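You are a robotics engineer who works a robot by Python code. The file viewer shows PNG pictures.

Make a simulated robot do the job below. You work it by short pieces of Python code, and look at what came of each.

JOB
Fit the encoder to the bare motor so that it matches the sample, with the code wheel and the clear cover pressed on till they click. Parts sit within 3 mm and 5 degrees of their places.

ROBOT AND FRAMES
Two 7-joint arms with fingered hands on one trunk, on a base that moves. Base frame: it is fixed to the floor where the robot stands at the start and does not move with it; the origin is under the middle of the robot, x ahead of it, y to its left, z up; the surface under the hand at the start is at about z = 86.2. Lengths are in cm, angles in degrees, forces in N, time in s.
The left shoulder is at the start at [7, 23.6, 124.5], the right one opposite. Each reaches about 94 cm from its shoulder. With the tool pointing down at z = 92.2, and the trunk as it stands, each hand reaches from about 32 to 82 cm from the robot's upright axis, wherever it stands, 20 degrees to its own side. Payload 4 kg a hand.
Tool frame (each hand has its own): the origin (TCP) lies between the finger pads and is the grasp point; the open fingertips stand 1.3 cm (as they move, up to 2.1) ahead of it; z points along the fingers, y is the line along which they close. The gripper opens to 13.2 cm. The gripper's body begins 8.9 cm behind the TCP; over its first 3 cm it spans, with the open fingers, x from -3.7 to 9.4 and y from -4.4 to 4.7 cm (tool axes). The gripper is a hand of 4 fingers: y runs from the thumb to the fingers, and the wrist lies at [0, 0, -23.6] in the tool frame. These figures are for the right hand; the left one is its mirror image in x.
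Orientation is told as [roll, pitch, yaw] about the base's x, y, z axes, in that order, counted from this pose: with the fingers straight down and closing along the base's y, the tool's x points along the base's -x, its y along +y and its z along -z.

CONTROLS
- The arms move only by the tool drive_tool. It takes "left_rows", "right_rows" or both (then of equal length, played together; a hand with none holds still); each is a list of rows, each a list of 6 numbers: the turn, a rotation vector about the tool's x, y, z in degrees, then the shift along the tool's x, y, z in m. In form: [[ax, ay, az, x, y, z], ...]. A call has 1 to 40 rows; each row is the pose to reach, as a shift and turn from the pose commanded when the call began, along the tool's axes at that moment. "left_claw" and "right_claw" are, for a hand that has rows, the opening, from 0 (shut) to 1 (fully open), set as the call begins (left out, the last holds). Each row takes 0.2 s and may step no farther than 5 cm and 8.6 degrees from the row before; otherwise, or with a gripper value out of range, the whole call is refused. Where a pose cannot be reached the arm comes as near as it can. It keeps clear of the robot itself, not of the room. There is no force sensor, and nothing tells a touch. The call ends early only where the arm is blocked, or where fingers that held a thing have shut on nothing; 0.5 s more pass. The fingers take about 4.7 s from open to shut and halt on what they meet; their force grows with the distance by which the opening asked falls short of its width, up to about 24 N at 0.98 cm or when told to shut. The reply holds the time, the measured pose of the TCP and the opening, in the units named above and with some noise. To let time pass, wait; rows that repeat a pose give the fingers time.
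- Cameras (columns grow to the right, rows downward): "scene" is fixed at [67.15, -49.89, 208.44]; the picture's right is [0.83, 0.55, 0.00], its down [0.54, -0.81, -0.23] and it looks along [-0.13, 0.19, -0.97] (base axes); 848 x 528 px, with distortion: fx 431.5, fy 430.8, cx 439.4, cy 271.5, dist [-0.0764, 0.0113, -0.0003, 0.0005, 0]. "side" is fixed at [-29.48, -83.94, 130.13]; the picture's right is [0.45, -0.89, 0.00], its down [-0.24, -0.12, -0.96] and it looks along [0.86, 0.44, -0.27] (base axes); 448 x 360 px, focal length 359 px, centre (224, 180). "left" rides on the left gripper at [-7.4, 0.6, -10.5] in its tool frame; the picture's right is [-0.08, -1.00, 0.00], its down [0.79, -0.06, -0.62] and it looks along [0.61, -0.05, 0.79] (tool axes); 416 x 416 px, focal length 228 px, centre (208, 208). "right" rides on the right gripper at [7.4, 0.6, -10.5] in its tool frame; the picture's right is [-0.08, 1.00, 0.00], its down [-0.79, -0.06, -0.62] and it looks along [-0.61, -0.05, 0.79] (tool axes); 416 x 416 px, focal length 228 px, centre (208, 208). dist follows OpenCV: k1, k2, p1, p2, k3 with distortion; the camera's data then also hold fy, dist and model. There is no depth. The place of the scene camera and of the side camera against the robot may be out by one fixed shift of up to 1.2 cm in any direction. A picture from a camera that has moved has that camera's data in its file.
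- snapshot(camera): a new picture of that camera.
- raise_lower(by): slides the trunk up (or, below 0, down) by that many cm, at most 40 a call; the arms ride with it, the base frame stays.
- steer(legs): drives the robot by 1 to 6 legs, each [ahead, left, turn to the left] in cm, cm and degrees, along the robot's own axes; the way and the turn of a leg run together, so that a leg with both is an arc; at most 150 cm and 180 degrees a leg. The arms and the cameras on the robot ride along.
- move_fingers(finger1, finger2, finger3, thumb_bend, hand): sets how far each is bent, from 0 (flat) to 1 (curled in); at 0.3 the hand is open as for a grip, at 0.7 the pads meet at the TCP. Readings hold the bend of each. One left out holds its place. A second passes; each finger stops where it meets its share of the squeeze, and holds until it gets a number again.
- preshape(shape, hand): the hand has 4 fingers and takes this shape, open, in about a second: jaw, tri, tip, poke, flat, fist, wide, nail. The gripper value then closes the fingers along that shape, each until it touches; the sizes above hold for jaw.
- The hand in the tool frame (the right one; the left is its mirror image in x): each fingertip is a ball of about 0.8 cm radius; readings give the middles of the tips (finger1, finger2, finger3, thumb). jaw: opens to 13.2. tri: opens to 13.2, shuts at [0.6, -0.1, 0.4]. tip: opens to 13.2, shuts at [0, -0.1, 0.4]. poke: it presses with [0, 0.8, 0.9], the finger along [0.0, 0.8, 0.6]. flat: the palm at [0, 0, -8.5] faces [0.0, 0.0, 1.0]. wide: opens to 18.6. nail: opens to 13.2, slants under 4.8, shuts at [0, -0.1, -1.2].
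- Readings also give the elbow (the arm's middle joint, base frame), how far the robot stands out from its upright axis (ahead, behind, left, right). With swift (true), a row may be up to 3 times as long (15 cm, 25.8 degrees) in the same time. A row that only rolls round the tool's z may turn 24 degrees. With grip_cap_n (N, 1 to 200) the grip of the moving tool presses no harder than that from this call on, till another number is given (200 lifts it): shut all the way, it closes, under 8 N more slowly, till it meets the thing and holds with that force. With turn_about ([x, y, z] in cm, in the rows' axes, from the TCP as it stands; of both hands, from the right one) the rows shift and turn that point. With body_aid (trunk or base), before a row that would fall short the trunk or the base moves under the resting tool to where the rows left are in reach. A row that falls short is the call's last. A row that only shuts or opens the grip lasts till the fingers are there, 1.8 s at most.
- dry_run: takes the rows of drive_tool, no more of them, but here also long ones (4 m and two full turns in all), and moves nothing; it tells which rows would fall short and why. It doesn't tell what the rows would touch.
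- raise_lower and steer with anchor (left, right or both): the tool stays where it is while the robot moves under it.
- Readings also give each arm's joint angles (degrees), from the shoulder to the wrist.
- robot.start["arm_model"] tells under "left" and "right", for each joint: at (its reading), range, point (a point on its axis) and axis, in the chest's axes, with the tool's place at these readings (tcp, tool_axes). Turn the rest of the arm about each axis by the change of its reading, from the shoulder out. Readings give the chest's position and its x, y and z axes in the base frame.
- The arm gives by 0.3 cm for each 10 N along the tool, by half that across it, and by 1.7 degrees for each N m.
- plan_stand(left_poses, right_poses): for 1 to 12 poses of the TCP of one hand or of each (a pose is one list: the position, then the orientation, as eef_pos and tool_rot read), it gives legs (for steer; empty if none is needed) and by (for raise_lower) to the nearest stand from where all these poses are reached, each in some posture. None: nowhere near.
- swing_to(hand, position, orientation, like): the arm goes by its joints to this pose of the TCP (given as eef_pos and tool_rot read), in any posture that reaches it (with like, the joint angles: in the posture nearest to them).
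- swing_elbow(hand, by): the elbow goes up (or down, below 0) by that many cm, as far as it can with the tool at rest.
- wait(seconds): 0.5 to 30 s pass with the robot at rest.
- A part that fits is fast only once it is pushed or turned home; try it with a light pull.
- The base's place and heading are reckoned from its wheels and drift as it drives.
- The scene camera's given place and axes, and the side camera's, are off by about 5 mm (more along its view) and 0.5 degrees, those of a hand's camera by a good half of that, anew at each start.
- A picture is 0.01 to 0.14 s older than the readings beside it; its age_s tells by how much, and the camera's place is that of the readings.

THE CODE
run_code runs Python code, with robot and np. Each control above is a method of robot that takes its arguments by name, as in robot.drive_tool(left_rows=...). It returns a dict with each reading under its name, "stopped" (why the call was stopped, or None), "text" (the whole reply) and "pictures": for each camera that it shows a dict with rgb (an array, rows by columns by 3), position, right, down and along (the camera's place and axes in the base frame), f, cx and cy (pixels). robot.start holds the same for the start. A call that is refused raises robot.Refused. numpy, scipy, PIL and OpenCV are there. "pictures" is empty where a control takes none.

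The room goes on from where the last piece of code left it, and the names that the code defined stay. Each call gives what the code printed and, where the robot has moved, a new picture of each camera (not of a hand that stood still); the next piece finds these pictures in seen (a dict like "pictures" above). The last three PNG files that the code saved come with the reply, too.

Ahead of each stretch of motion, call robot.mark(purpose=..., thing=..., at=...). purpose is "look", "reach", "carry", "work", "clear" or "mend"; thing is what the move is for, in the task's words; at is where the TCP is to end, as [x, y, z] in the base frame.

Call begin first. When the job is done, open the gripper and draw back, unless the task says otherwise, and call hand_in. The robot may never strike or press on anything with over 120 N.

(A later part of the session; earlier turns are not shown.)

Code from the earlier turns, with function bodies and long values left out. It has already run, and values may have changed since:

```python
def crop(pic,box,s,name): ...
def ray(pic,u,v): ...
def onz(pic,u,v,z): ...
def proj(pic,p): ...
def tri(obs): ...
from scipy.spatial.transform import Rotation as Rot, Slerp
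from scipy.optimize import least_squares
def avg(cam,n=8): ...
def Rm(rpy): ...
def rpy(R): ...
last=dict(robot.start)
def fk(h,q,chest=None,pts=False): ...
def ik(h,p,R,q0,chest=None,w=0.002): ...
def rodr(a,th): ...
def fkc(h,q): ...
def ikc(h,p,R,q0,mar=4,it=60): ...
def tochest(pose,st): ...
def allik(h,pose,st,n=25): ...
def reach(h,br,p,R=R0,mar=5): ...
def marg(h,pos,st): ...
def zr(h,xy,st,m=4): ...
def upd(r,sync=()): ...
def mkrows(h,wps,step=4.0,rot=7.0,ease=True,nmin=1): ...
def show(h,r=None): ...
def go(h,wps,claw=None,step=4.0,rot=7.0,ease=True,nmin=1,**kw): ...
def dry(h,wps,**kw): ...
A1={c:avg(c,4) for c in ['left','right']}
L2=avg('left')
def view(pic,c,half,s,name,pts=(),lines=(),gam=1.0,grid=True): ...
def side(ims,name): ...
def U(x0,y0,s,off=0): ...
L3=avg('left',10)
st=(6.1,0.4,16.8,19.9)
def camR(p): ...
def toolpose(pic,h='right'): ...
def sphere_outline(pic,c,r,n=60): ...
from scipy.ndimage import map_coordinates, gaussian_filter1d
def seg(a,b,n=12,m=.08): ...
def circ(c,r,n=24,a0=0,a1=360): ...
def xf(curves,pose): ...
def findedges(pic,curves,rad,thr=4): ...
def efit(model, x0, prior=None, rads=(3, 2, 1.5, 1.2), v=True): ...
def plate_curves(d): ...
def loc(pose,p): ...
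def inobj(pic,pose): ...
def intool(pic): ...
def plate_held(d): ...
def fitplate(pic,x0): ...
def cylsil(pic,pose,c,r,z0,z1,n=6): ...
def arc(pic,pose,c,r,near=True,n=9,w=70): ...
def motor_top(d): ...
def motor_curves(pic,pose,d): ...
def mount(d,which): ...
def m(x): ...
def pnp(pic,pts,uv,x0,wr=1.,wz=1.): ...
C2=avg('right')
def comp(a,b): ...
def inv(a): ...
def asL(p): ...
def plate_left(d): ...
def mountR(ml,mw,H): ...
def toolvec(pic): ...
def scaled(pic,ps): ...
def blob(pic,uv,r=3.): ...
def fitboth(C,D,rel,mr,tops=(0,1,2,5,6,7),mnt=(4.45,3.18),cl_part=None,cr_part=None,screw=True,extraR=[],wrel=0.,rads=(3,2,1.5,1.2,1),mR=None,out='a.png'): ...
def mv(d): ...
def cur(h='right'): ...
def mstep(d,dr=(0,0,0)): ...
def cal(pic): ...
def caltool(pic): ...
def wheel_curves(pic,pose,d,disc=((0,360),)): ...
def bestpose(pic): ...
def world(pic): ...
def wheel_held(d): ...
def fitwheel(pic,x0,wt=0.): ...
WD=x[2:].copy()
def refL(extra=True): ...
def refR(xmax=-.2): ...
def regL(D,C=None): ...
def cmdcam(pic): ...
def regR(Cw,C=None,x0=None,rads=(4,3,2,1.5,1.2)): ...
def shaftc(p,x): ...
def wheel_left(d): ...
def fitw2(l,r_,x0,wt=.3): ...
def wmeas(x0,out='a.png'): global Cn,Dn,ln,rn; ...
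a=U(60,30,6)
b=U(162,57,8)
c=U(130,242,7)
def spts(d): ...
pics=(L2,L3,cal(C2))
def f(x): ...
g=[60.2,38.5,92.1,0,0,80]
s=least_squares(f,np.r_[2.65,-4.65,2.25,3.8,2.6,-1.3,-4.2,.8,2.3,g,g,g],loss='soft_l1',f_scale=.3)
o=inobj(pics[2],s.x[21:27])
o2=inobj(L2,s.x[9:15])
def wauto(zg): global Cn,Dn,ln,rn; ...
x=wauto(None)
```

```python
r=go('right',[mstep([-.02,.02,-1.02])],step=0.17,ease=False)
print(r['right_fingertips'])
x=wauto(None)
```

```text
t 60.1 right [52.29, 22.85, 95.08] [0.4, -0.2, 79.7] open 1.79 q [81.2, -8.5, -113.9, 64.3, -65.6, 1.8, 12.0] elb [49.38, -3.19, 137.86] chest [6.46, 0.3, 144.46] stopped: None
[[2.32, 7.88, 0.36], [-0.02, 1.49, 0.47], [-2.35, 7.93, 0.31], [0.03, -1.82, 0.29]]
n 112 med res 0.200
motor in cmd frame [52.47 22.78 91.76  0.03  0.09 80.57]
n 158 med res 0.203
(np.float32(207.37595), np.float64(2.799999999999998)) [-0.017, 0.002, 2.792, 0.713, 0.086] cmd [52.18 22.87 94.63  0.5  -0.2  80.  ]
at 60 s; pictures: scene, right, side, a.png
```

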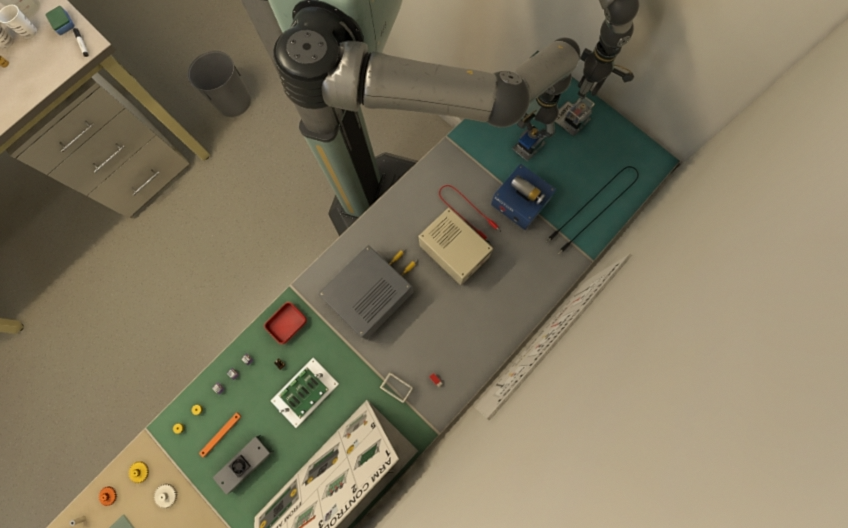

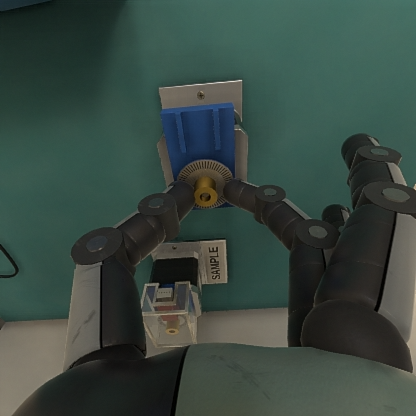

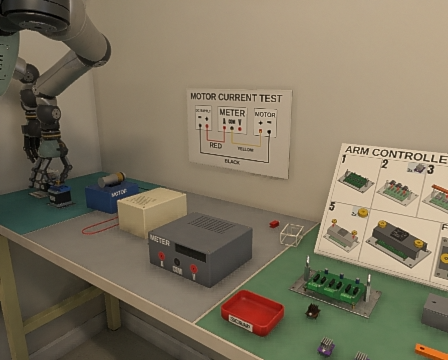

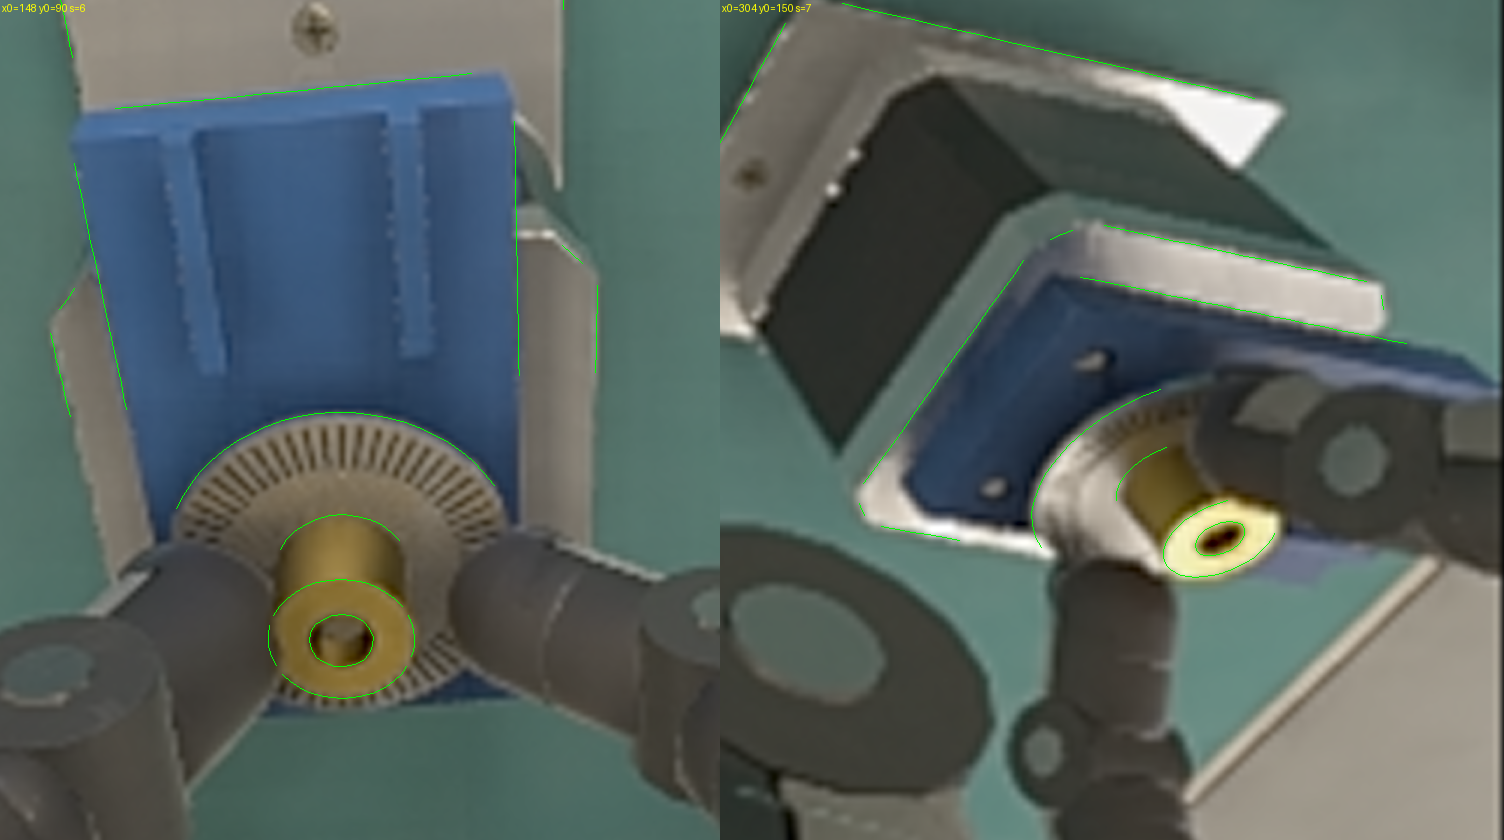

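```python
r=go('right',[mstep([0,0,.45+.18])],step=0.25,ease=False)
x=wauto(None)
```

```text
t 60.9 right [52.3, 22.86, 95.09] [0.4, -0.1, 79.7] open 1.79 q [81.3, -8.5, -113.8, 64.5, -65.9, 1.8, 12.2] elb [49.38, -3.19, 137.86] chest [6.67, 0.42, 144.36] stopped: None
n 112 med res 0.186
motor in cmd frame [52.47 22.79 92.39  0.03 -0.08 80.58]
n 154 med res 0.217
(np.float32(203.16544), np.float64(2.829999999999998)) [-0.012, 0.008, 2.782, 0.096, 0.115] cmd [52.18 22.87 95.26  0.5  -0.2  80.  ]
at 61 s; pictures: scene, side, a.png
```

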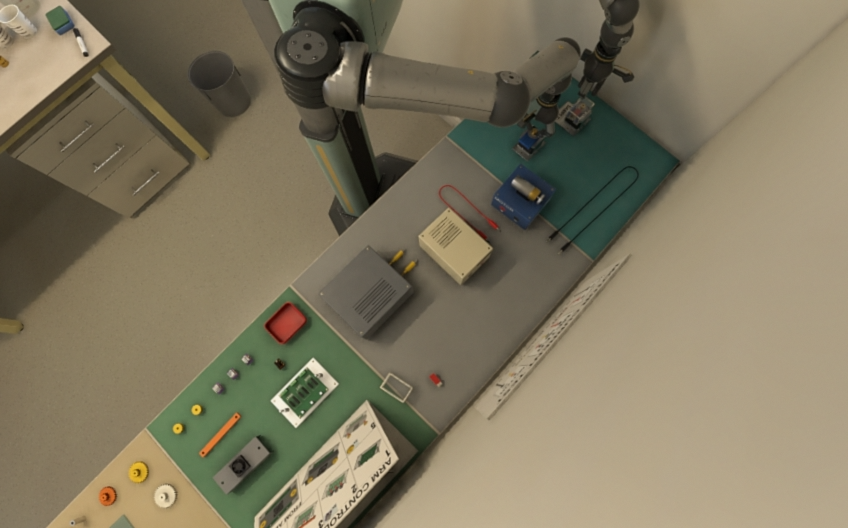

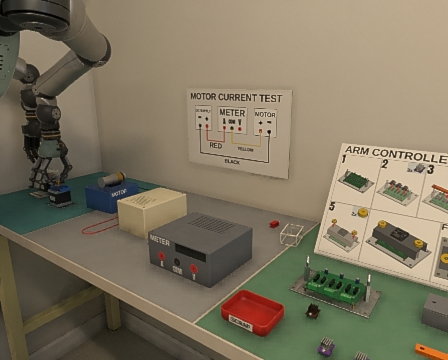

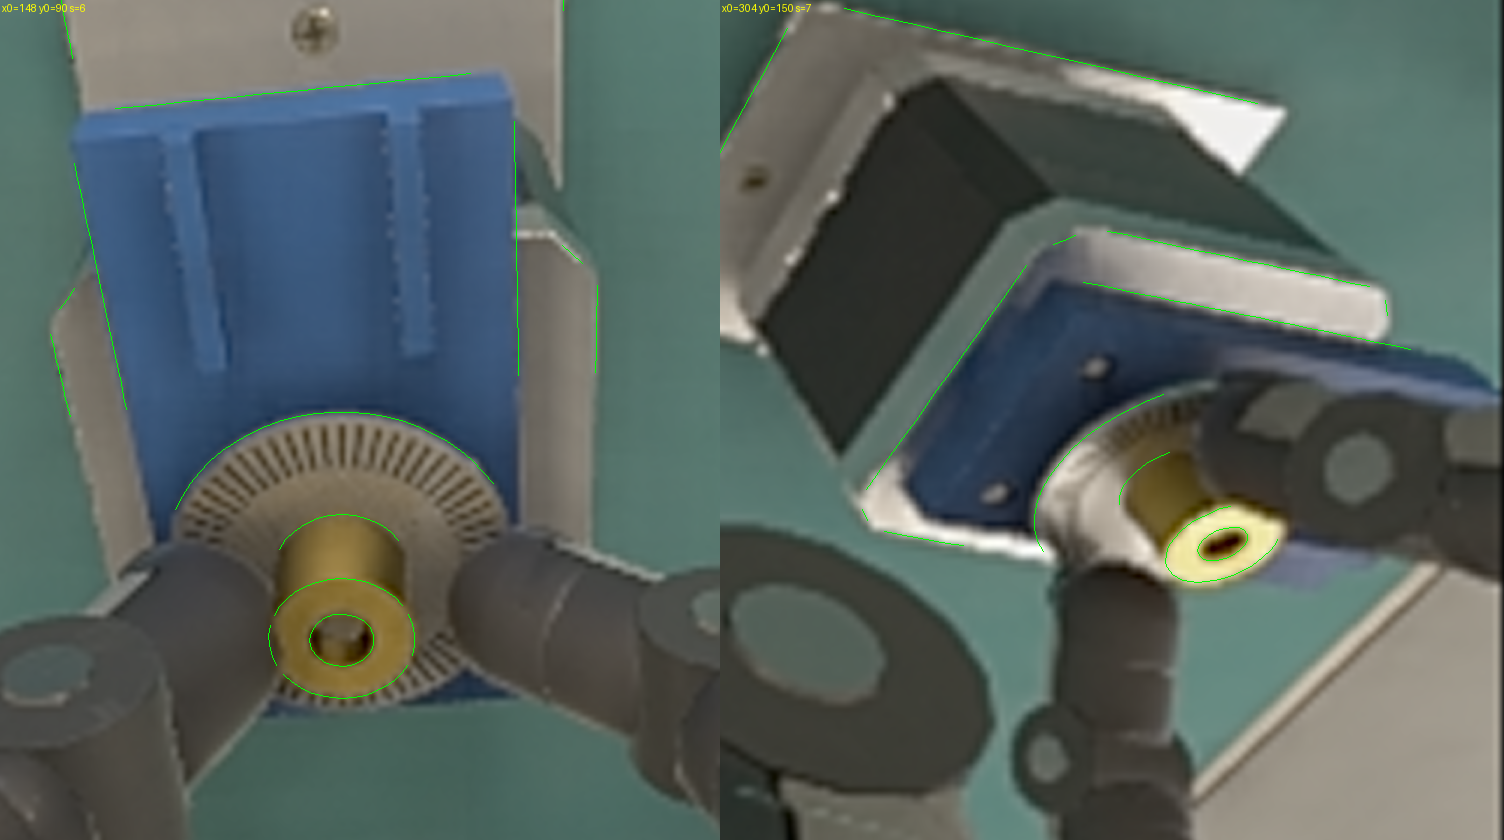

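```python
r=go('right',[mstep([0,0,.16])],nmin=3,ease=False)
x=wauto(None)
```

```text
t 61.7 right [52.3, 22.85, 95.1] [0.5, -0.1, 79.7] open 1.75 q [81.4, -8.4, -113.7, 64.8, -65.9, 1.8, 12.3] elb [49.23, -3.19, 138.03] chest [6.68, 0.43, 144.36] stopped: None
n 111 med res 0.138
motor in cmd frame [52.47 22.79 92.52 -0.01 -0.08 80.52]
n 156 med res 0.209
(np.float32(203.11038), np.float64(2.799999999999998)) [-0.011, 0.012, 2.784, 0.188, 0.132] cmd [52.18 22.87 95.42  0.5  -0.2  80.  ]
at 62 s; pictures: scene, side, a.png
```

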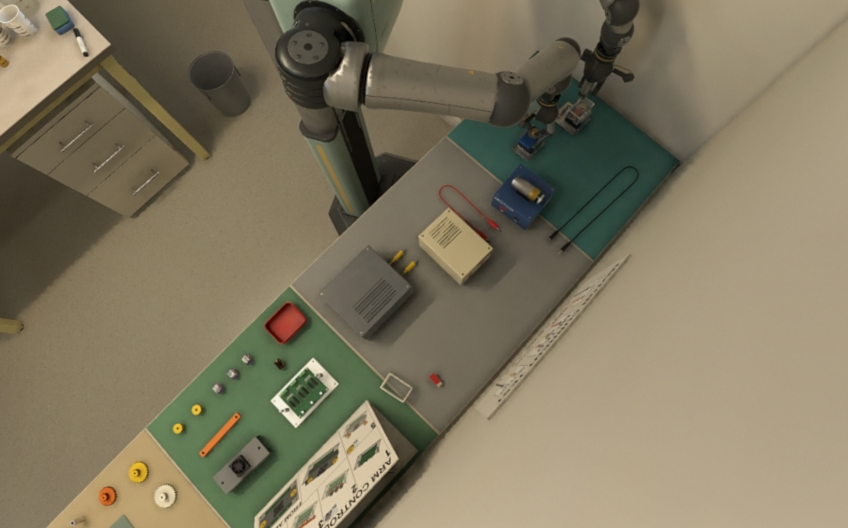

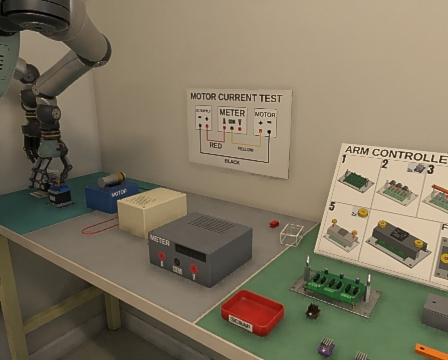

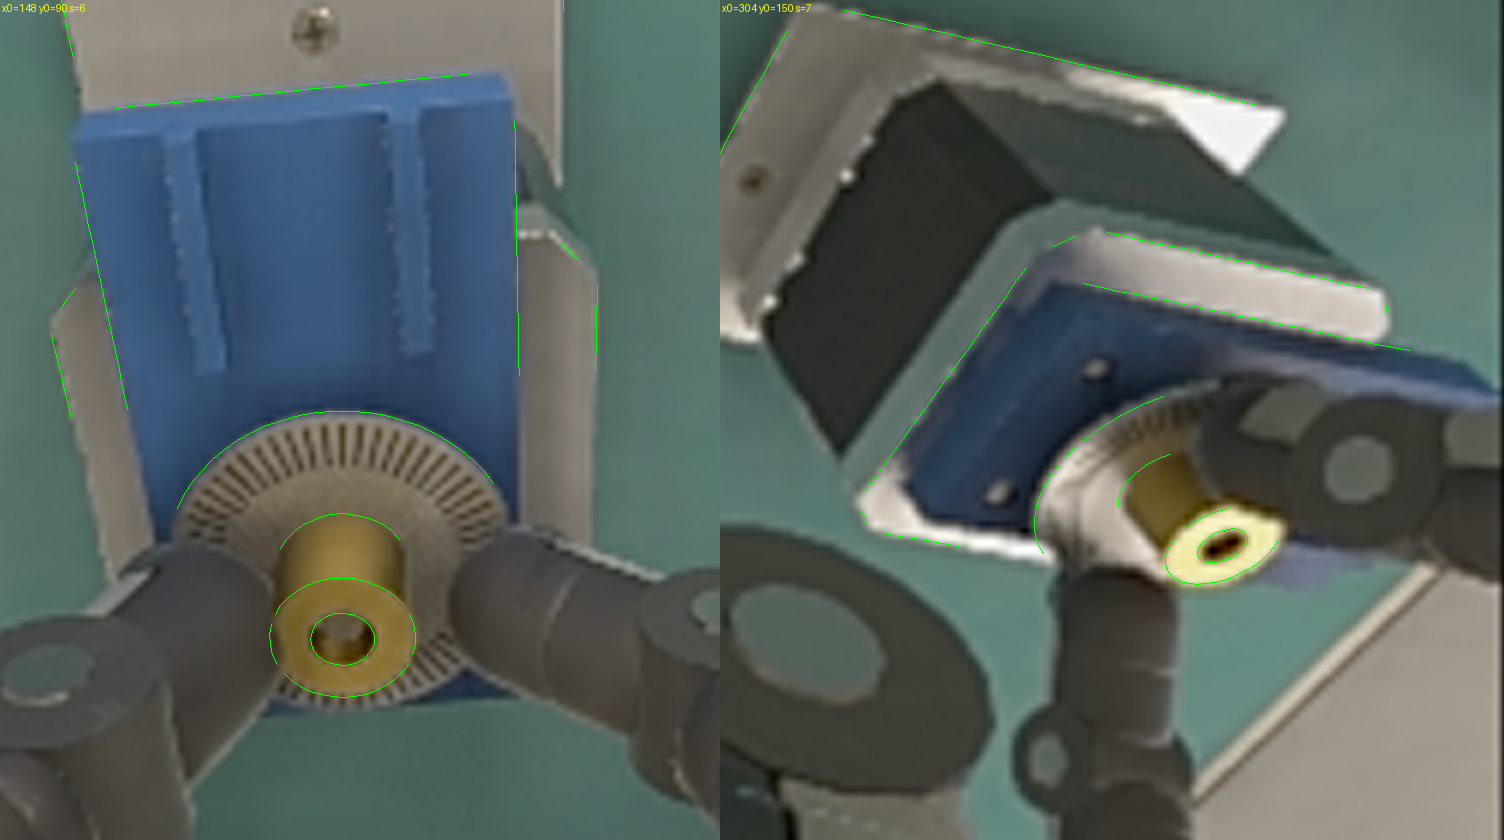

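```python
robot.mark(purpose='clear',thing='code wheel',at=[52,20,99])
r=go('right',[mstep([0,0,-.32])],nmin=2,ease=False)
c=cur()
r=go('right',[c],claw=0.36,ease=False)
r=go('right',[[c[0],c[1]-.05,97,0.3,0,80],[51.7,19.5,99.3,0,0,78]],step=2.5)
C7=avg('right');D7=avg('left');l7=regL(D7);r7=regR(cmdcam(C7),refR(-1.5),x0=[52.5,22.75,92.3,0,0,80.4])
x=fitw2(l7,r7,[0,0,2.79,0,0]);print(x)
side([view(r7,(208,160),(60,70),6,None,gam=.7),view(l7,(360,210),(56,60),7,None,gam=.7)],'a.png')
for pose in ([52,19.5,94.5,0,0,-100],[52,19,99,0,0,-100],[52,21.5,101,0,0,-100]):
    o=[x for x in allik('right',pose,st,150) if x[0][1]<90 and x[0][2]<0]; o.sort(key=lambda x:-x[0][5]);print(pose)
    for q,e in o[::max(1,len(o)//14)]:print('  ',np.round(q),np.round(e))
print('sensor',onz(cal(A1['right']),95,94,87.4),'cover',[onz(cal(A1['right']),*u,89.45) for u in[(39,30),(61,35),(66,73),(45,67)]])
```

```text
t 62.2 right [52.31, 22.85, 95.1] [0.4, -0.1, 79.7] open 1.74 q [81.3, -8.4, -113.7, 64.5, -65.8, 1.8, 12.2] elb [48.93, -3.1, 138.09] chest [6.6, 0.44, 144.29] stopped: None
t 63.3 right [52.38, 22.87, 94.93] [0.5, -0.2, 79.7] open 4.94 q [81.2, -8.5, -113.7, 64.6, -65.8, 1.7, 12.2] elb [49.39, -3.16, 137.94] chest [6.68, 0.55, 144.5] stopped: None
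t 64.7 right [51.82, 19.7, 99.42] [0.0, 0.4, 77.8] open 4.83 q [86.5, -1.4, -111.0, 79.0, -69.0, 0.3, 20.0] elb [51.33, -6.92, 141.2] chest [6.68, 0.53, 144.5] stopped: None
n 112 med res 0.199
motor in cmd frame [52.58 22.58 92.15  0.02 -0.74 80.59]
n 161 med res 0.201
[ 0.05 -0.    2.84  0.2   1.2 ]
[52, 19.5, 94.5, 0, 0, -100]
   [  97.  -15. -143.   79.  -36.   17. -145.] [ 48.  -0. 146.]
   [  98.  -15. -143.   79.  -36.   17. -145.] [ 48.  -0. 146.]
   [  94.  -11. -136.   77.  -45.   13. -151.] [ 50.  -2. 144.]
   [  91.   -9. -131.   76.  -50.   10. -155.] [ 50.  -3. 143.]
   [  82.   -4. -116.   73.  -63.    0. -165.] [ 51.  -6. 139.]
   [  79.   -2. -111.   72.  -67.   -3. -168.] [ 51.  -6. 137.]
   [  18.  -12.  -32.   82.   -2. -103.   63.] [ 29.  -8. 113.]
   [  18.  -11.  -35.   81.    9. -103.   55.] [ 30.  -8. 113.]
   [  19.  -11.  -36.   81.   11. -103.   53.] [ 30.  -8. 113.]
   [  20.  -10.  -39.   81.   22. -103.   46.] [ 31.  -9. 113.]
   [  17.  -16.  -22.   79.  -33. -104.   84.] [ 29.  -7. 114.]
   [  22.  -10.  -44.   78.   39. -104.   33.] [ 32.  -8. 114.]
   [  24.  -10.  -48.   76.   52. -105.   24.] [ 33.  -8. 115.]
   [  26.  -10.  -50.   74.   60. -106.   18.] [ 33.  -7. 115.]
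   [  30.  -11.  -55.   68.   76. -109.    5.] [ 35.  -6. 116.]
   [  30.  -11.  -55.   68.   77. -109.    5.] [ 35.  -6. 116.]
   [  30.  -11.  -55.   68.   77. -110.    4.] [ 35.  -6. 116.]
   [  31.  -11.  -56.   68.   78. -110.    3.] [ 35.  -6. 117.]
[52, 19, 99, 0, 0, -100]
   [ 106.  -14. -143.   85.  -34.   19. -141.] [ 48.  -1. 151.]
   [ 106.  -14. -143.   86.  -34.   19. -141.] [ 48.  -1. 151.]
   [  97.   -6. -129.   83.  -51.   12. -153.] [ 51.  -4. 147.]
   [  85.   -0. -110.   78.  -70.   -1. -164.] [ 52.  -7. 140.]
   [  79.    1. -101.   76.  -76.   -7. -168.] [ 52.  -8. 137.]
   [  19.  -12.  -32.   88.   -0. -110.   61.] [ 30.  -8. 113.]
   [  19.  -12.  -32.   88.    1. -110.   60.] [ 30.  -8. 113.]
   [  18.  -13.  -31.   88.   -2. -110.   62.] [ 30.  -8. 113.]
   [  18.  -13.  -30.   88.   -5. -110.   64.] [ 29.  -8. 113.]
   [  20.  -11.  -35.   88.    9. -110.   55.] [ 31.  -8. 114.]
   [  22.   -8.  -42.   86.   26. -111.   44.] [ 32.  -9. 114.]
   [  23.   -8.  -43.   86.   30. -111.   41.] [ 33.  -9. 114.]
   [  23.   -8.  -43.   86.   30. -111.   41.] [ 33.  -9. 114.]
   [  23.   -8.  -43.   86.   30. -111.   41.] [ 33.  -9. 114.]
   [  23.   -8.  -43.   86.   30. -111.   41.] [ 33.  -9. 114.]
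   [  23.   -8.  -43.   86.   30. -111.   41.] [ 33.  -9. 114.]
[52, 21.5, 101, 0, 0, -100]
   [ 108.  -17. -143.   83.  -33.   23. -139.] [ 47.   1. 152.]
   [ 105.  -14. -137.   82.  -41.   21. -144.] [ 48.  -1. 151.]
   [ 101.  -11. -132.   80.  -48.   18. -149.] [ 49.  -2. 149.]
   [  86.   -4. -108.   74.  -72.    1. -165.] [ 51.  -5. 141.]
   [  81.   -3. -101.   72.  -77.   -5. -168.] [ 51.  -6. 139.]
   [  22.  -15.  -34.   85.    2. -111.   61.] [ 31.  -6. 115.]
   [  22.  -15.  -34.   85.    2. -111.   61.] [ 31.  -6. 115.]
   [  22.  -15.  -33.   85.    2. -111.   61.] [ 31.  -6. 115.]
   [  22.  -15.  -34.   85.    2. -111.   61.] [ 31.  -6. 115.]
   [  22.  -15.  -32.   85.   -1. -111.   63.] [ 31.  -6. 115.]
   [  22.  -15.  -34.   85.    3. -111.   61.] [ 31.  -6. 115.]
   [  22.  -15.  -34.   85.    2. -111.   61.] [ 31.  -6. 115.]
   [  21.  -15.  -32.   85.   -2. -111.   64.] [ 31.  -6. 115.]
   [  22.  -15.  -34.   85.    3. -111.   61.] [ 31.  -6. 115.]
   [  22.  -15.  -34.   85.    3. -111.   61.] [ 31.  -6. 115.]
   [  22.  -15.  -34.   85.    2. -111.   61.] [ 31.  -6. 115.]
sensor [ 67.14 -52.75  87.4 ] cover [array([ 55.98, -62.65,  89.45]), array([ 55.89, -58.18,  89.45]), array([ 63.26, -58.27,  89.45]), array([ 63.01, -62.87,  89.45])]
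at 65 s; pictures: scene, right, side, a.png
```

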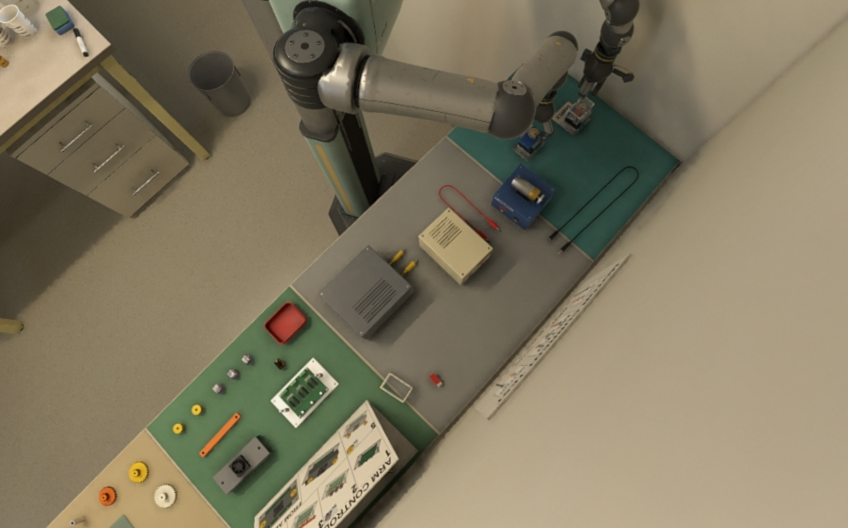

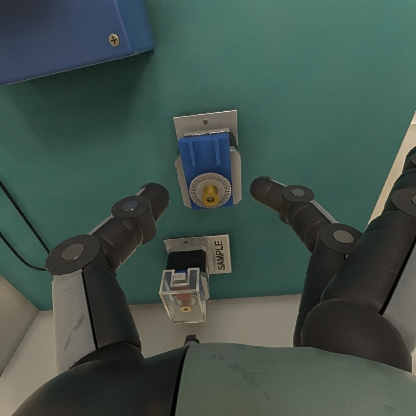

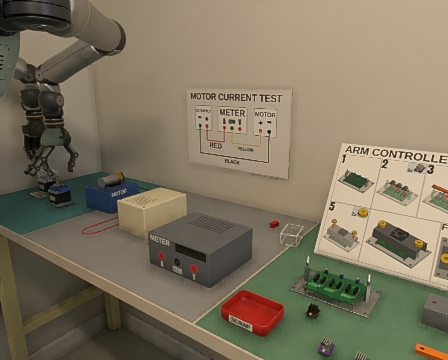

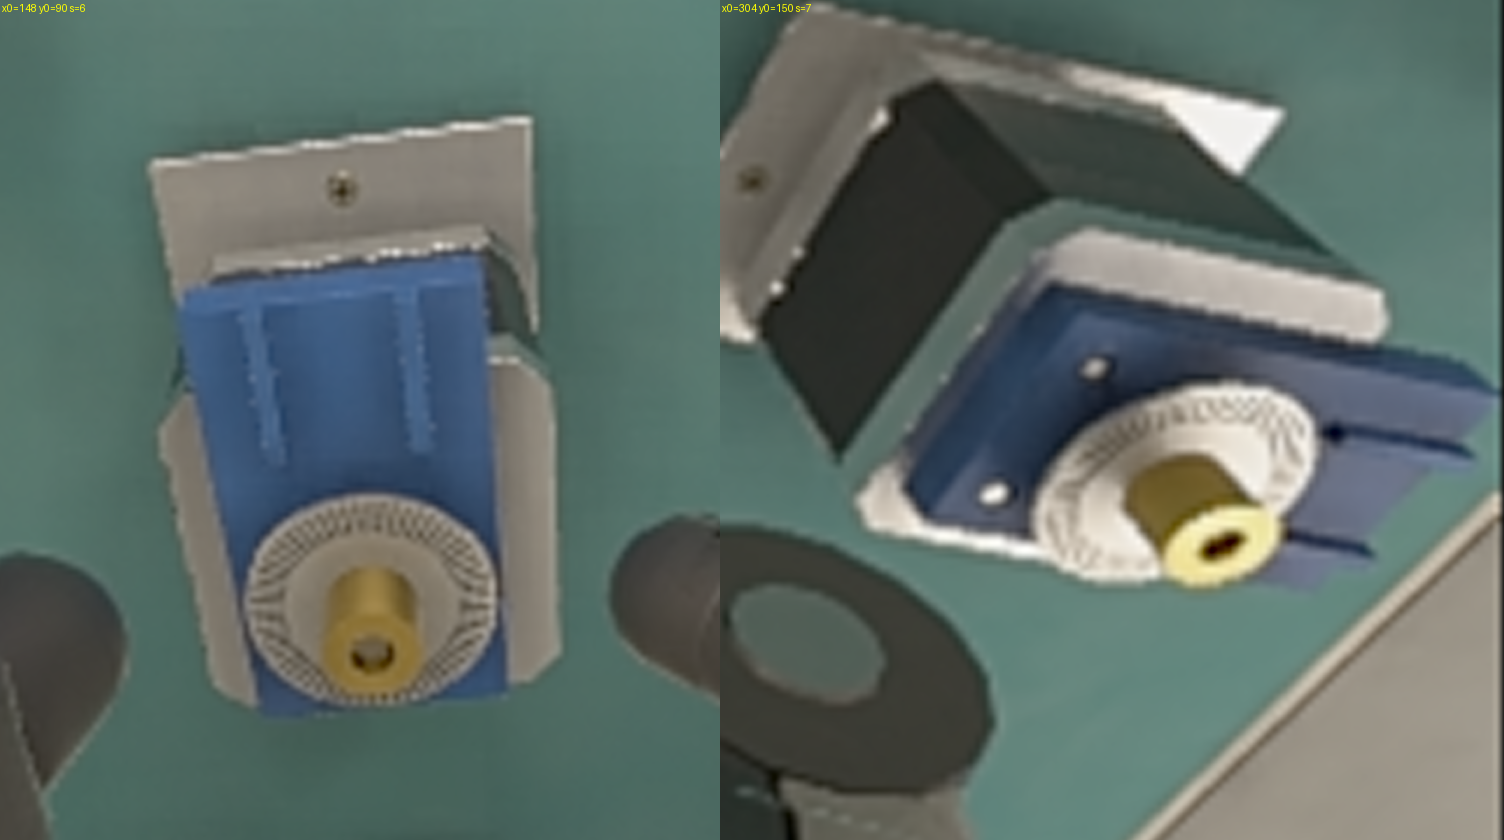

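```python
robot.mark(purpose='reach',thing='encoder sensor',at=[67.2,-52.7,87.8])
wp=[[52,6,102.5,0,0,55],[57,-28,101.5,0,0,10],[61.5,-51.2,93.5,0,0,-15]]
r=dry('right',wp)
if 'every row is in reach' in r['text']:
    r=go('right',wp,claw=0.3)
    E1=avg('right');e1=cmdcam(E1)
    view(e1,[67.2,-52.7,87],30,14,'a.png',gam=.7)
```

```text
24 every row is in reach
right fingertips at the last pose, as now bent (base frame): [[61.9, -40.7, 94.7], [62.3, -48.1, 93.0], [66.3, -42.0, 94.6], [60.6, -54.5, 93.2]]
t 70.5 right [61.46, -51.25, 93.5] [0.1, 0.2, -14.9] open 3.84 q [82.6, 78.9, -121.3, 73.1, -52.2, 9.1, 29.3] elb [37.96, -49.71, 141.41] chest [6.55, 0.01, 144.4] stopped: None
at 71 s; pictures: scene, right, side, a.png
```

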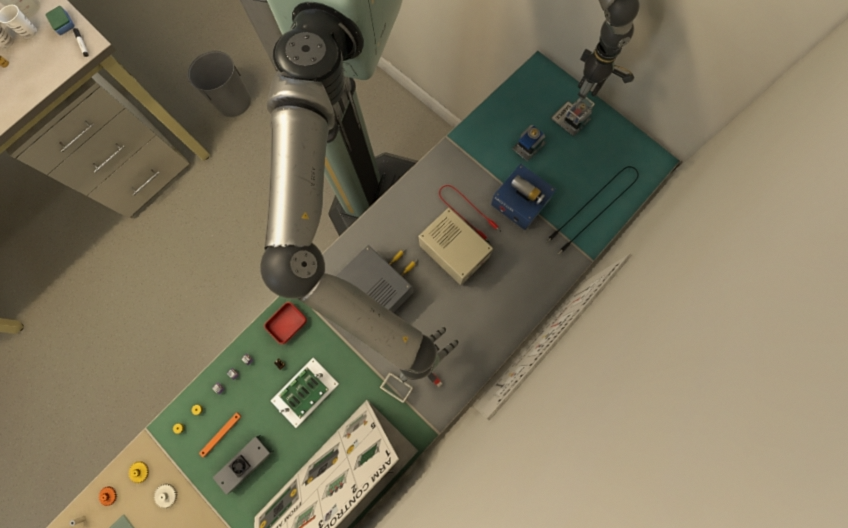

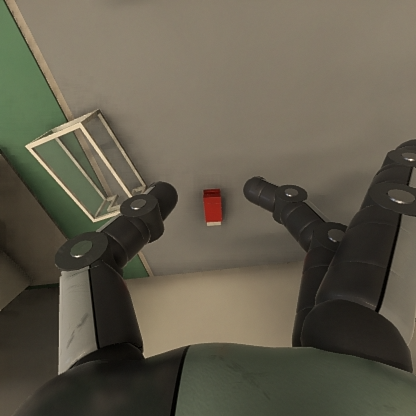

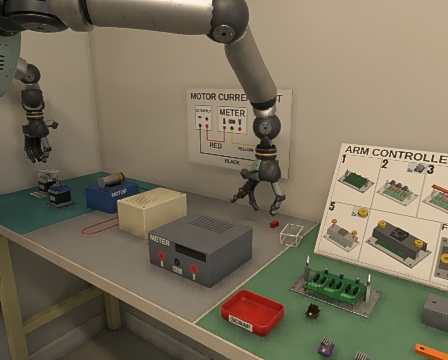

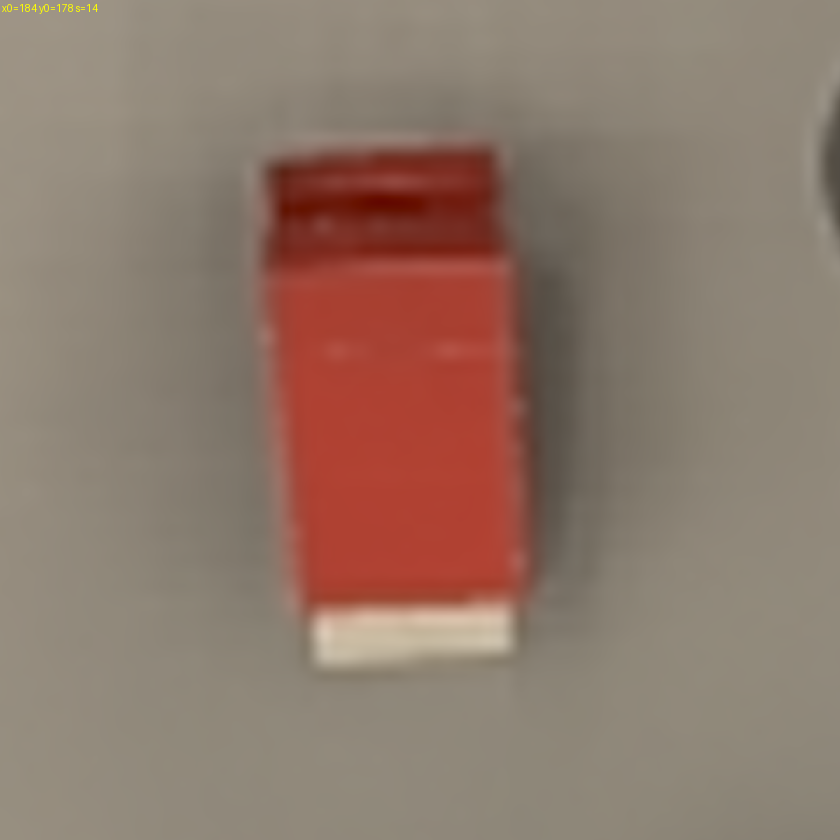

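```python
def sens_curves(d,held=False):
    l,w,h=d[0]/2,d[1]/2,d[2]
    C=[seg([-l,-w,0],[-l,w,0],12),seg([l,-w,0],[l,w,0],12),seg([-l,-w,-h],[-l,w,-h],12)]
    for s in(1,-1):
        C+=[seg([-l,s*w,0],[-.6,s*w,0],8),seg([.5,s*w,0],[l,s*w,0],8)] if held else [seg([-l,s*w,0],[l,s*w,0],20)]
    return C
a=U(184,178,14);h=np.mean([onz(e1,*a(*u),87.68) for u in[(262,268),(518,256),(530,600),(298,612)]],0);print(h)
x=efit(lambda x:[(e1,xf(sens_curves(x[4:]),np.r_[x[:3],0,0,x[3]]))],np.r_[h,-14,2.96,1.62,1.48],prior=lambda x:np.r_[(x[2]-x[6]-86.2)*20],rads=(1.5,1,.8));print(x);xE=x.copy()
view(e1,(90,165),70,7,'b.png',gam=.8)
Rg=Rm([1,0,x[3]]);tgt=np.r_[x[:2],87.35]-Rg@np.array([-.15,-.14,.4]);print(tgt)
r=go('right',[np.r_[tgt[:2]-[.3,-.1],90,1,0,x[3]],np.r_[tgt+[0,0,.05],1,0,x[3]]],claw=0.25,step=2)
E2=avg('right');e2=cmdcam(E2);print(r['right_fingertips'])
view(e2,(208,195),(60,50),9,'a.png',gam=.7,lines=xf(sens_curves(x[4:]),np.r_[x[:3],0,0,x[3]]))
```

```text
[ 66.77 -52.73  87.68]
n 77 med res 0.096
[ 66.91 -52.78  87.5  -15.16   2.99   1.58   1.3 ]
[ 66.8  -52.62  87.75]
t 72.3 right [66.96, -52.52, 87.81] [1.0, 0.0, -15.4] open 3.2 q [68.8, 62.3, -121.1, 46.2, -43.0, 24.5, 29.4] elb [44.03, -43.72, 135.85] chest [6.57, 0.03, 144.4] stopped: None
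[[2.29, 10.13, -1.17], [-0.01, 2.48, 0.52], [-2.33, 10.04, -1.02], [0.02, -2.67, 0.35]]
at 72 s; pictures: scene, right, side, b.png, a.png
```

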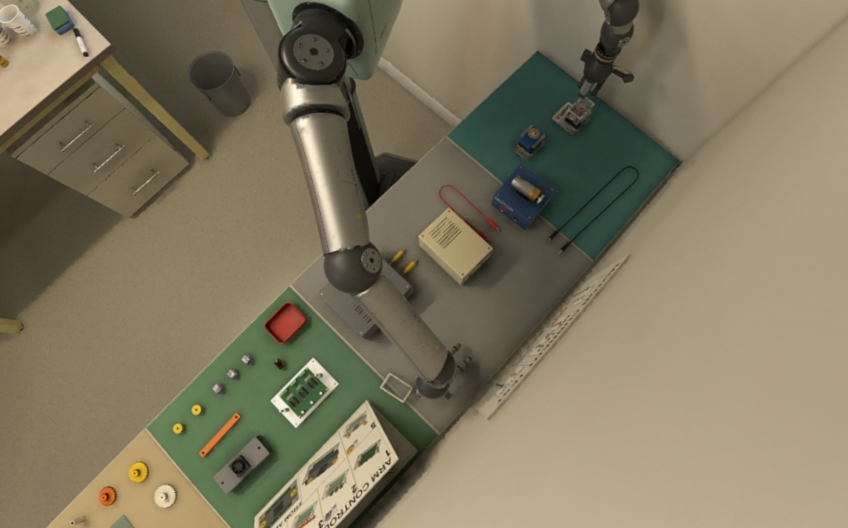

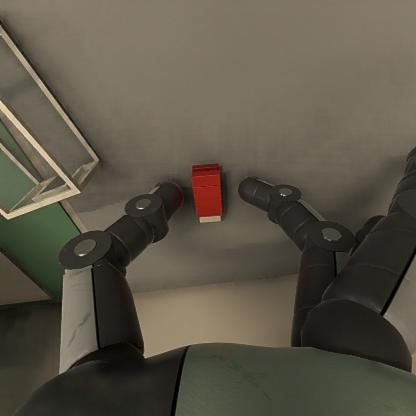

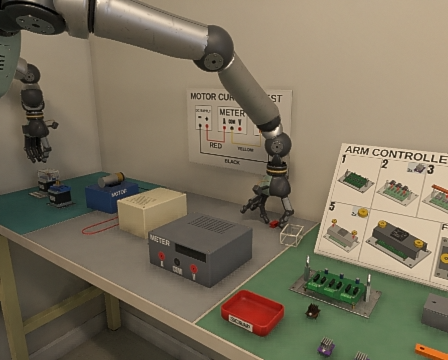

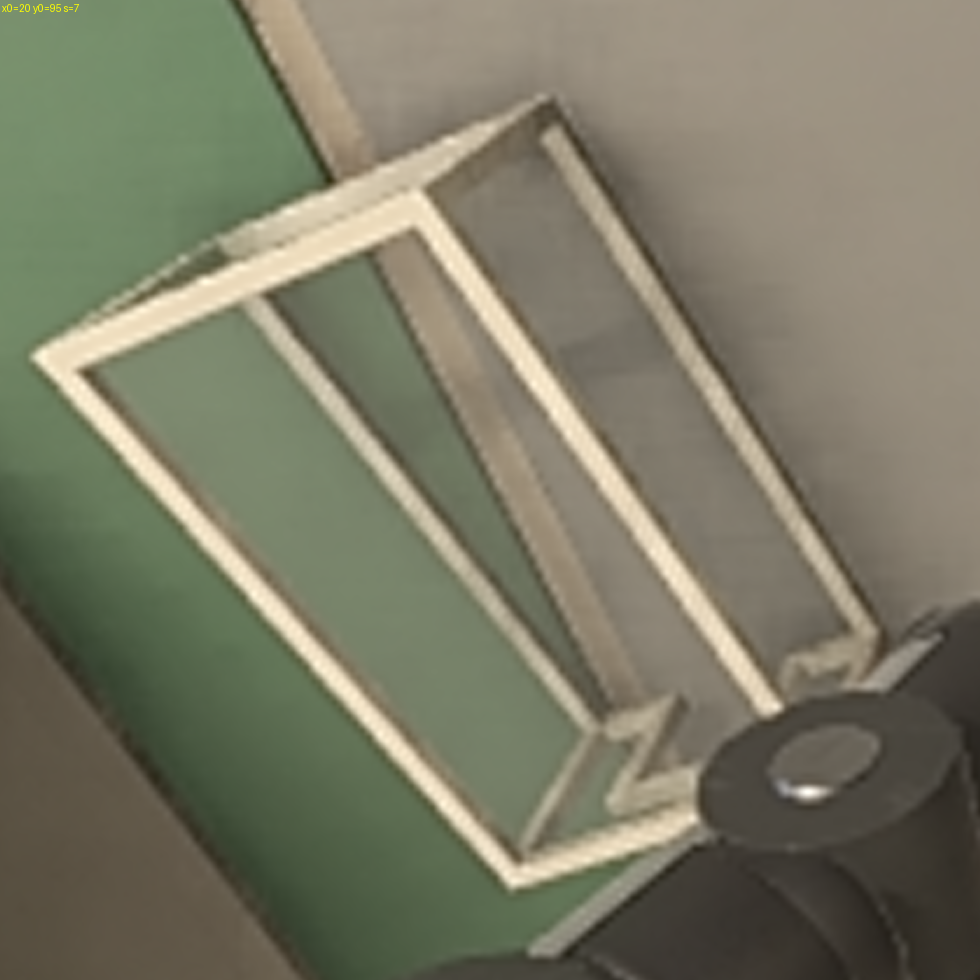

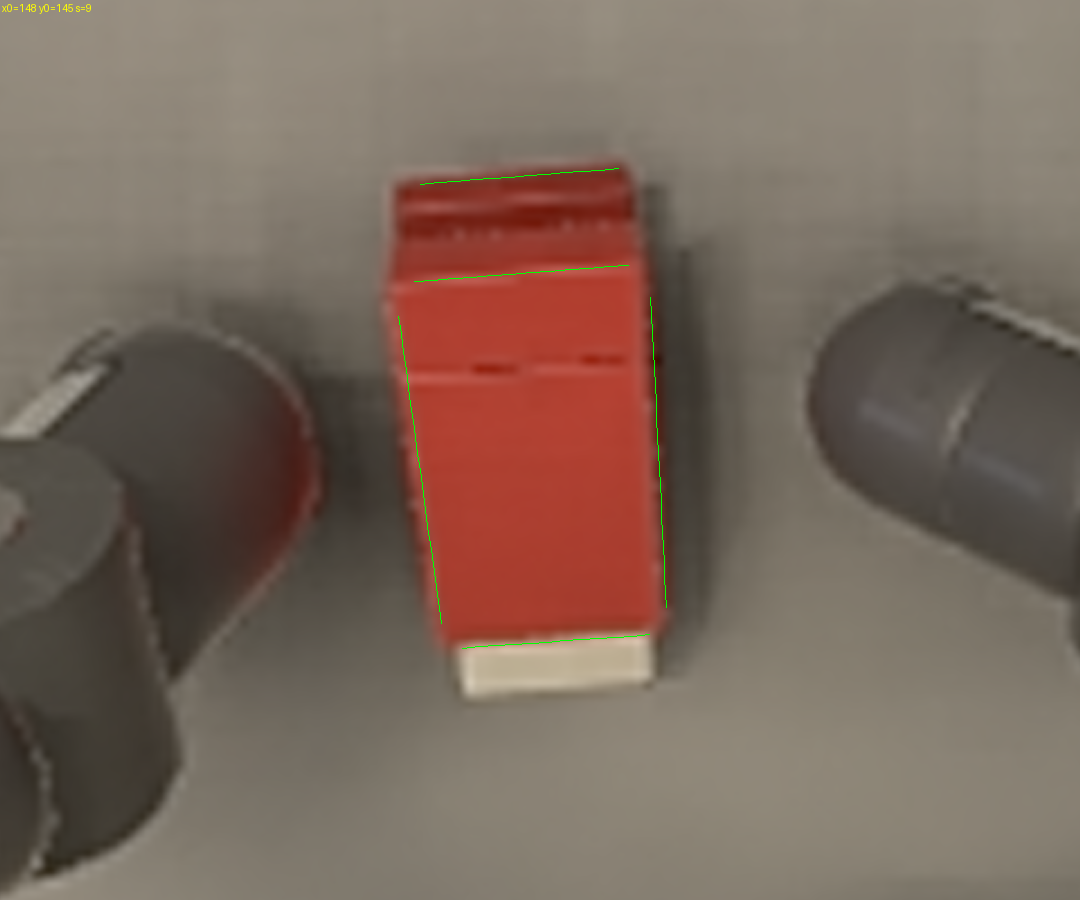

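```python
x=efit(lambda x:[(e2,xf(sens_curves(x[4:]),np.r_[x[:3],0,0,x[3]]))],xE,prior=lambda x:np.r_[(x[2]-x[6]-86.2)*20],rads=(1.5,1,.8));print(x);SN=x[4:].copy()
Rg=Rm([1,0,x[3]]);tgt=np.r_[x[:2],87.38]-Rg@np.array([.2,.0,.4]);print(tgt,cur())
c=np.r_[tgt,1,0,x[3]]
r=go('right',[c],ease=False,nmin=2)
r=go('right',[c],claw=0.0,ease=False,grip_cap_n=12);print(r['right_fingertips'])
E3=avg('right')
def fitsens(pic,x0,wt=0.05):
    q=caltool(pic);x0=np.array(x0,float)
    return efit(lambda x:[(q,xf(sens_curves(SN,True),x))],x0,prior=lambda x:(x[3:5]-x0[3:5])*wt,rads=(3,2,1.2,1,.8))
c_=np.r_[c[:3],Rot.from_matrix(Rm(c[3:])).as_euler('xyz',degrees=True)]
xs0=comp(inv(c_),np.r_[x[:3],0,0,x[3]]);print(xs0)
xs3=fitsens(E3,xs0);print(xs3)
view(caltool(E3),(208,195),(60,50),9,'a.png',gam=.7,lines=xf(sens_curves(SN,True),xs3))
```

```text
n 77 med res 0.099
[ 66.86 -52.82  87.5  -14.87   3.     1.62   1.3 ]
[ 67.05 -52.88  87.78] [ 66.8  -52.62  87.8    1.     0.   -15.16]
t 72.9 right [67.19, -53.01, 87.71] [1.1, 0.2, -14.9] open 3.2 q [68.4, 61.5, -121.5, 44.2, -42.7, 26.0, 28.6] elb [44.39, -43.49, 135.9] chest [6.58, 0.03, 144.4] stopped: None
t 74.6 right [67.21, -52.99, 87.7] [1.1, 0.2, -14.9] open 1.4 q [68.4, 61.5, -121.5, 44.2, -42.8, 25.9, 28.7] elb [44.39, -43.49, 135.9] chest [6.58, 0.03, 144.4] stopped: None
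[[2.34, 9.53, -0.59], [-0.04, 1.28, 0.4], [-2.31, 9.14, -0.43], [0.02, -1.5, 0.21]]
[   0.2     0.      0.28  179.      0.   -180.  ]
n 67 med res 0.100
[   0.16   -0.07    0.24  178.08    0.3  -180.25]
at 75 s; pictures: scene, right, side, a.png
```

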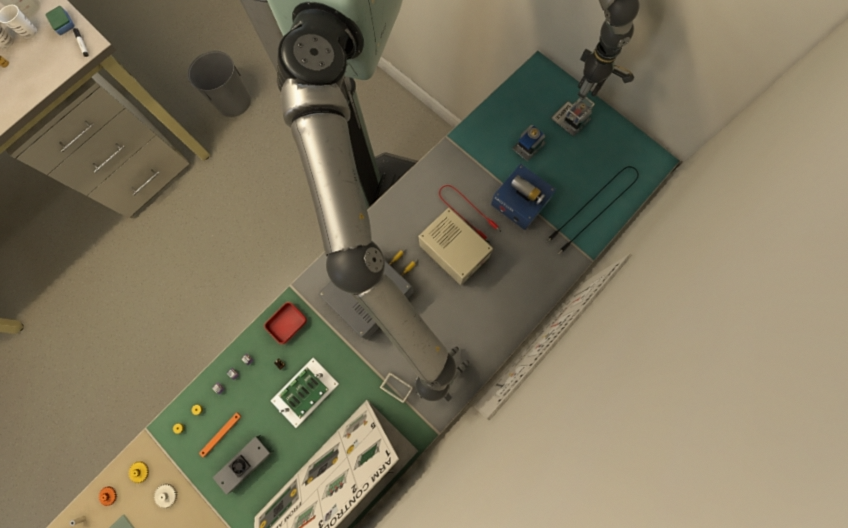

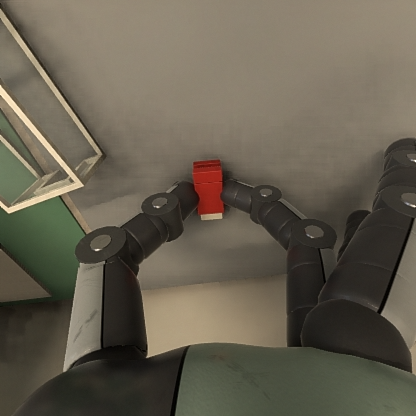

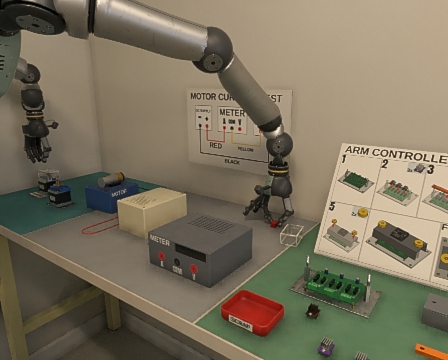

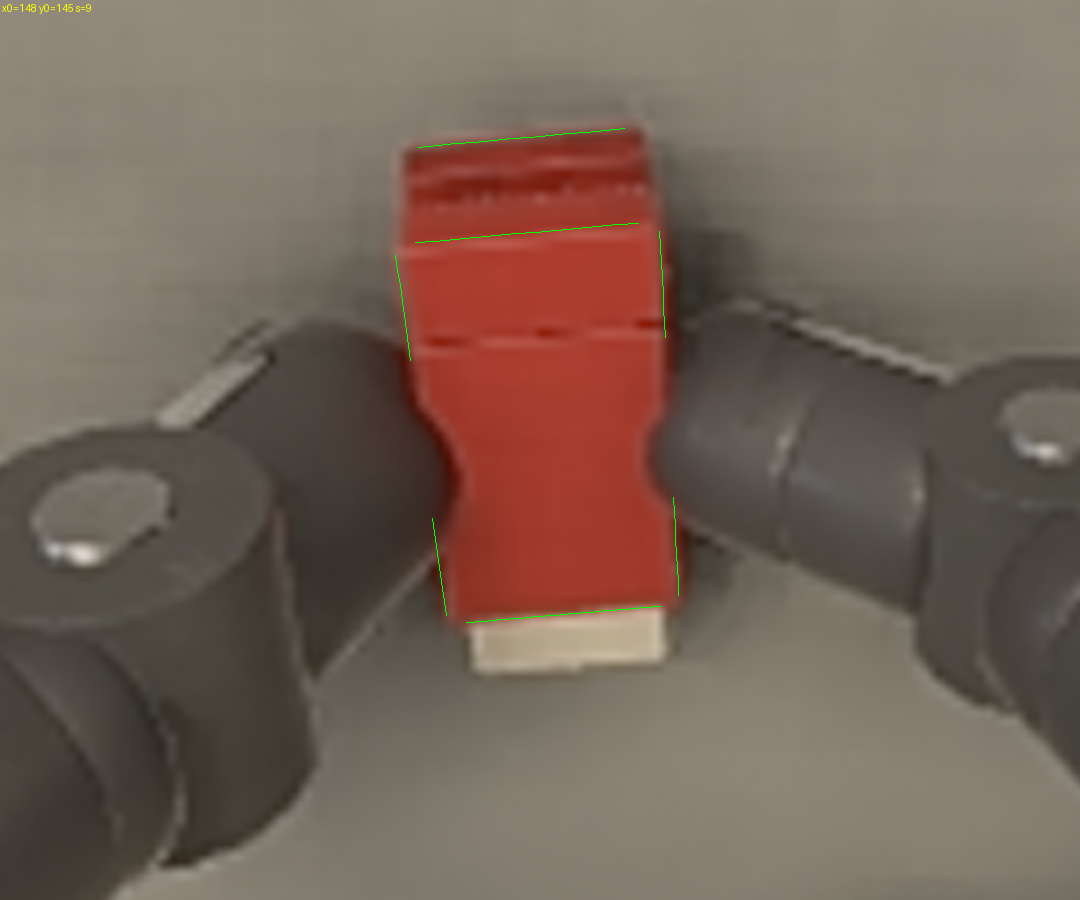

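```python
robot.mark(purpose='carry',thing='encoder sensor',at=[52.0,19.7,94.6])
c=cur()
r=go('right',[c+[-.1,.1,2.4,0,0,0]],step=0.8,ease=False)
E4=avg('right');xs4=fitsens(E4,xs3);print(xs4)
view(caltool(E4),(208,195),(60,50),7,'a.png',gam=.7,lines=xf(sens_curves(SN,True),xs4))
wp=[[65,-50,96,1,0,0],[60,-39,102,1,0,50],[56,-15,103,1,0,145],[52,7,102.5,1,0,235],[51.6,17.5,98.5,1,0,260]]
r=dry('right',wp,step=3.2,rot=7.6,ease=False)
wp2=[[65,-50,96,1,0,-18],[60,-39,102,1,0,-30],[56,-15,103,1,0,-60],[52,7,102.5,1,0,-90],[51.6,17.5,98.5,1,0,-100],[52,19.7,94.6,1,0,-100]]
r=dry('right',wp2,step=3.2,rot=7.6,ease=False)
```

```text
t 75.9 right [67.0, -52.73, 90.15] [0.9, 0.0, -14.9] open 1.4 q [72.9, 64.9, -121.2, 49.4, -46.5, 22.9, 27.3] elb [43.48, -44.53, 137.59] chest [6.55, 0.02, 144.4] stopped: None
n 66 med res 0.190
[   0.14   -0.07    0.28  177.95    0.75 -180.2 ]
37 right hand would fall short: row 25, 26, 27, 28, 29, 30, 31, 32, 33, 34, 35, 36, 37 (row 25: joint 5, 7 at its end (1 is at the shoulder); short by 0.6 cm and 97.0 degrees; another posture of the arm reaches the last pose; with body_aid the robot looks for a place from which the rows are in reach)
right fingertips at the last pose, as now bent (base frame): [[59.8, 18.4, 98.2], [53.0, 17.3, 98.1], [59.0, 13.9, 98.3], [50.3, 17.8, 98.1]]
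26 right hand would fall short: row 19, 20, 21, 22, 23, 24, 25, 26 (row 19: joint 5, 7 at its end (1 is at the shoulder); short by 1.1 cm and 2.0 degrees; another posture of the arm reaches the last pose; with body_aid the robot looks for a place from which the rows are in reach)
right fingertips at the last pose, as now bent (base frame): [[60.2, 20.6, 94.3], [53.4, 19.5, 94.2], [59.4, 16.1, 94.4], [50.7, 20.0, 94.2]]
at 76 s; pictures: scene, right, side, a.png
```

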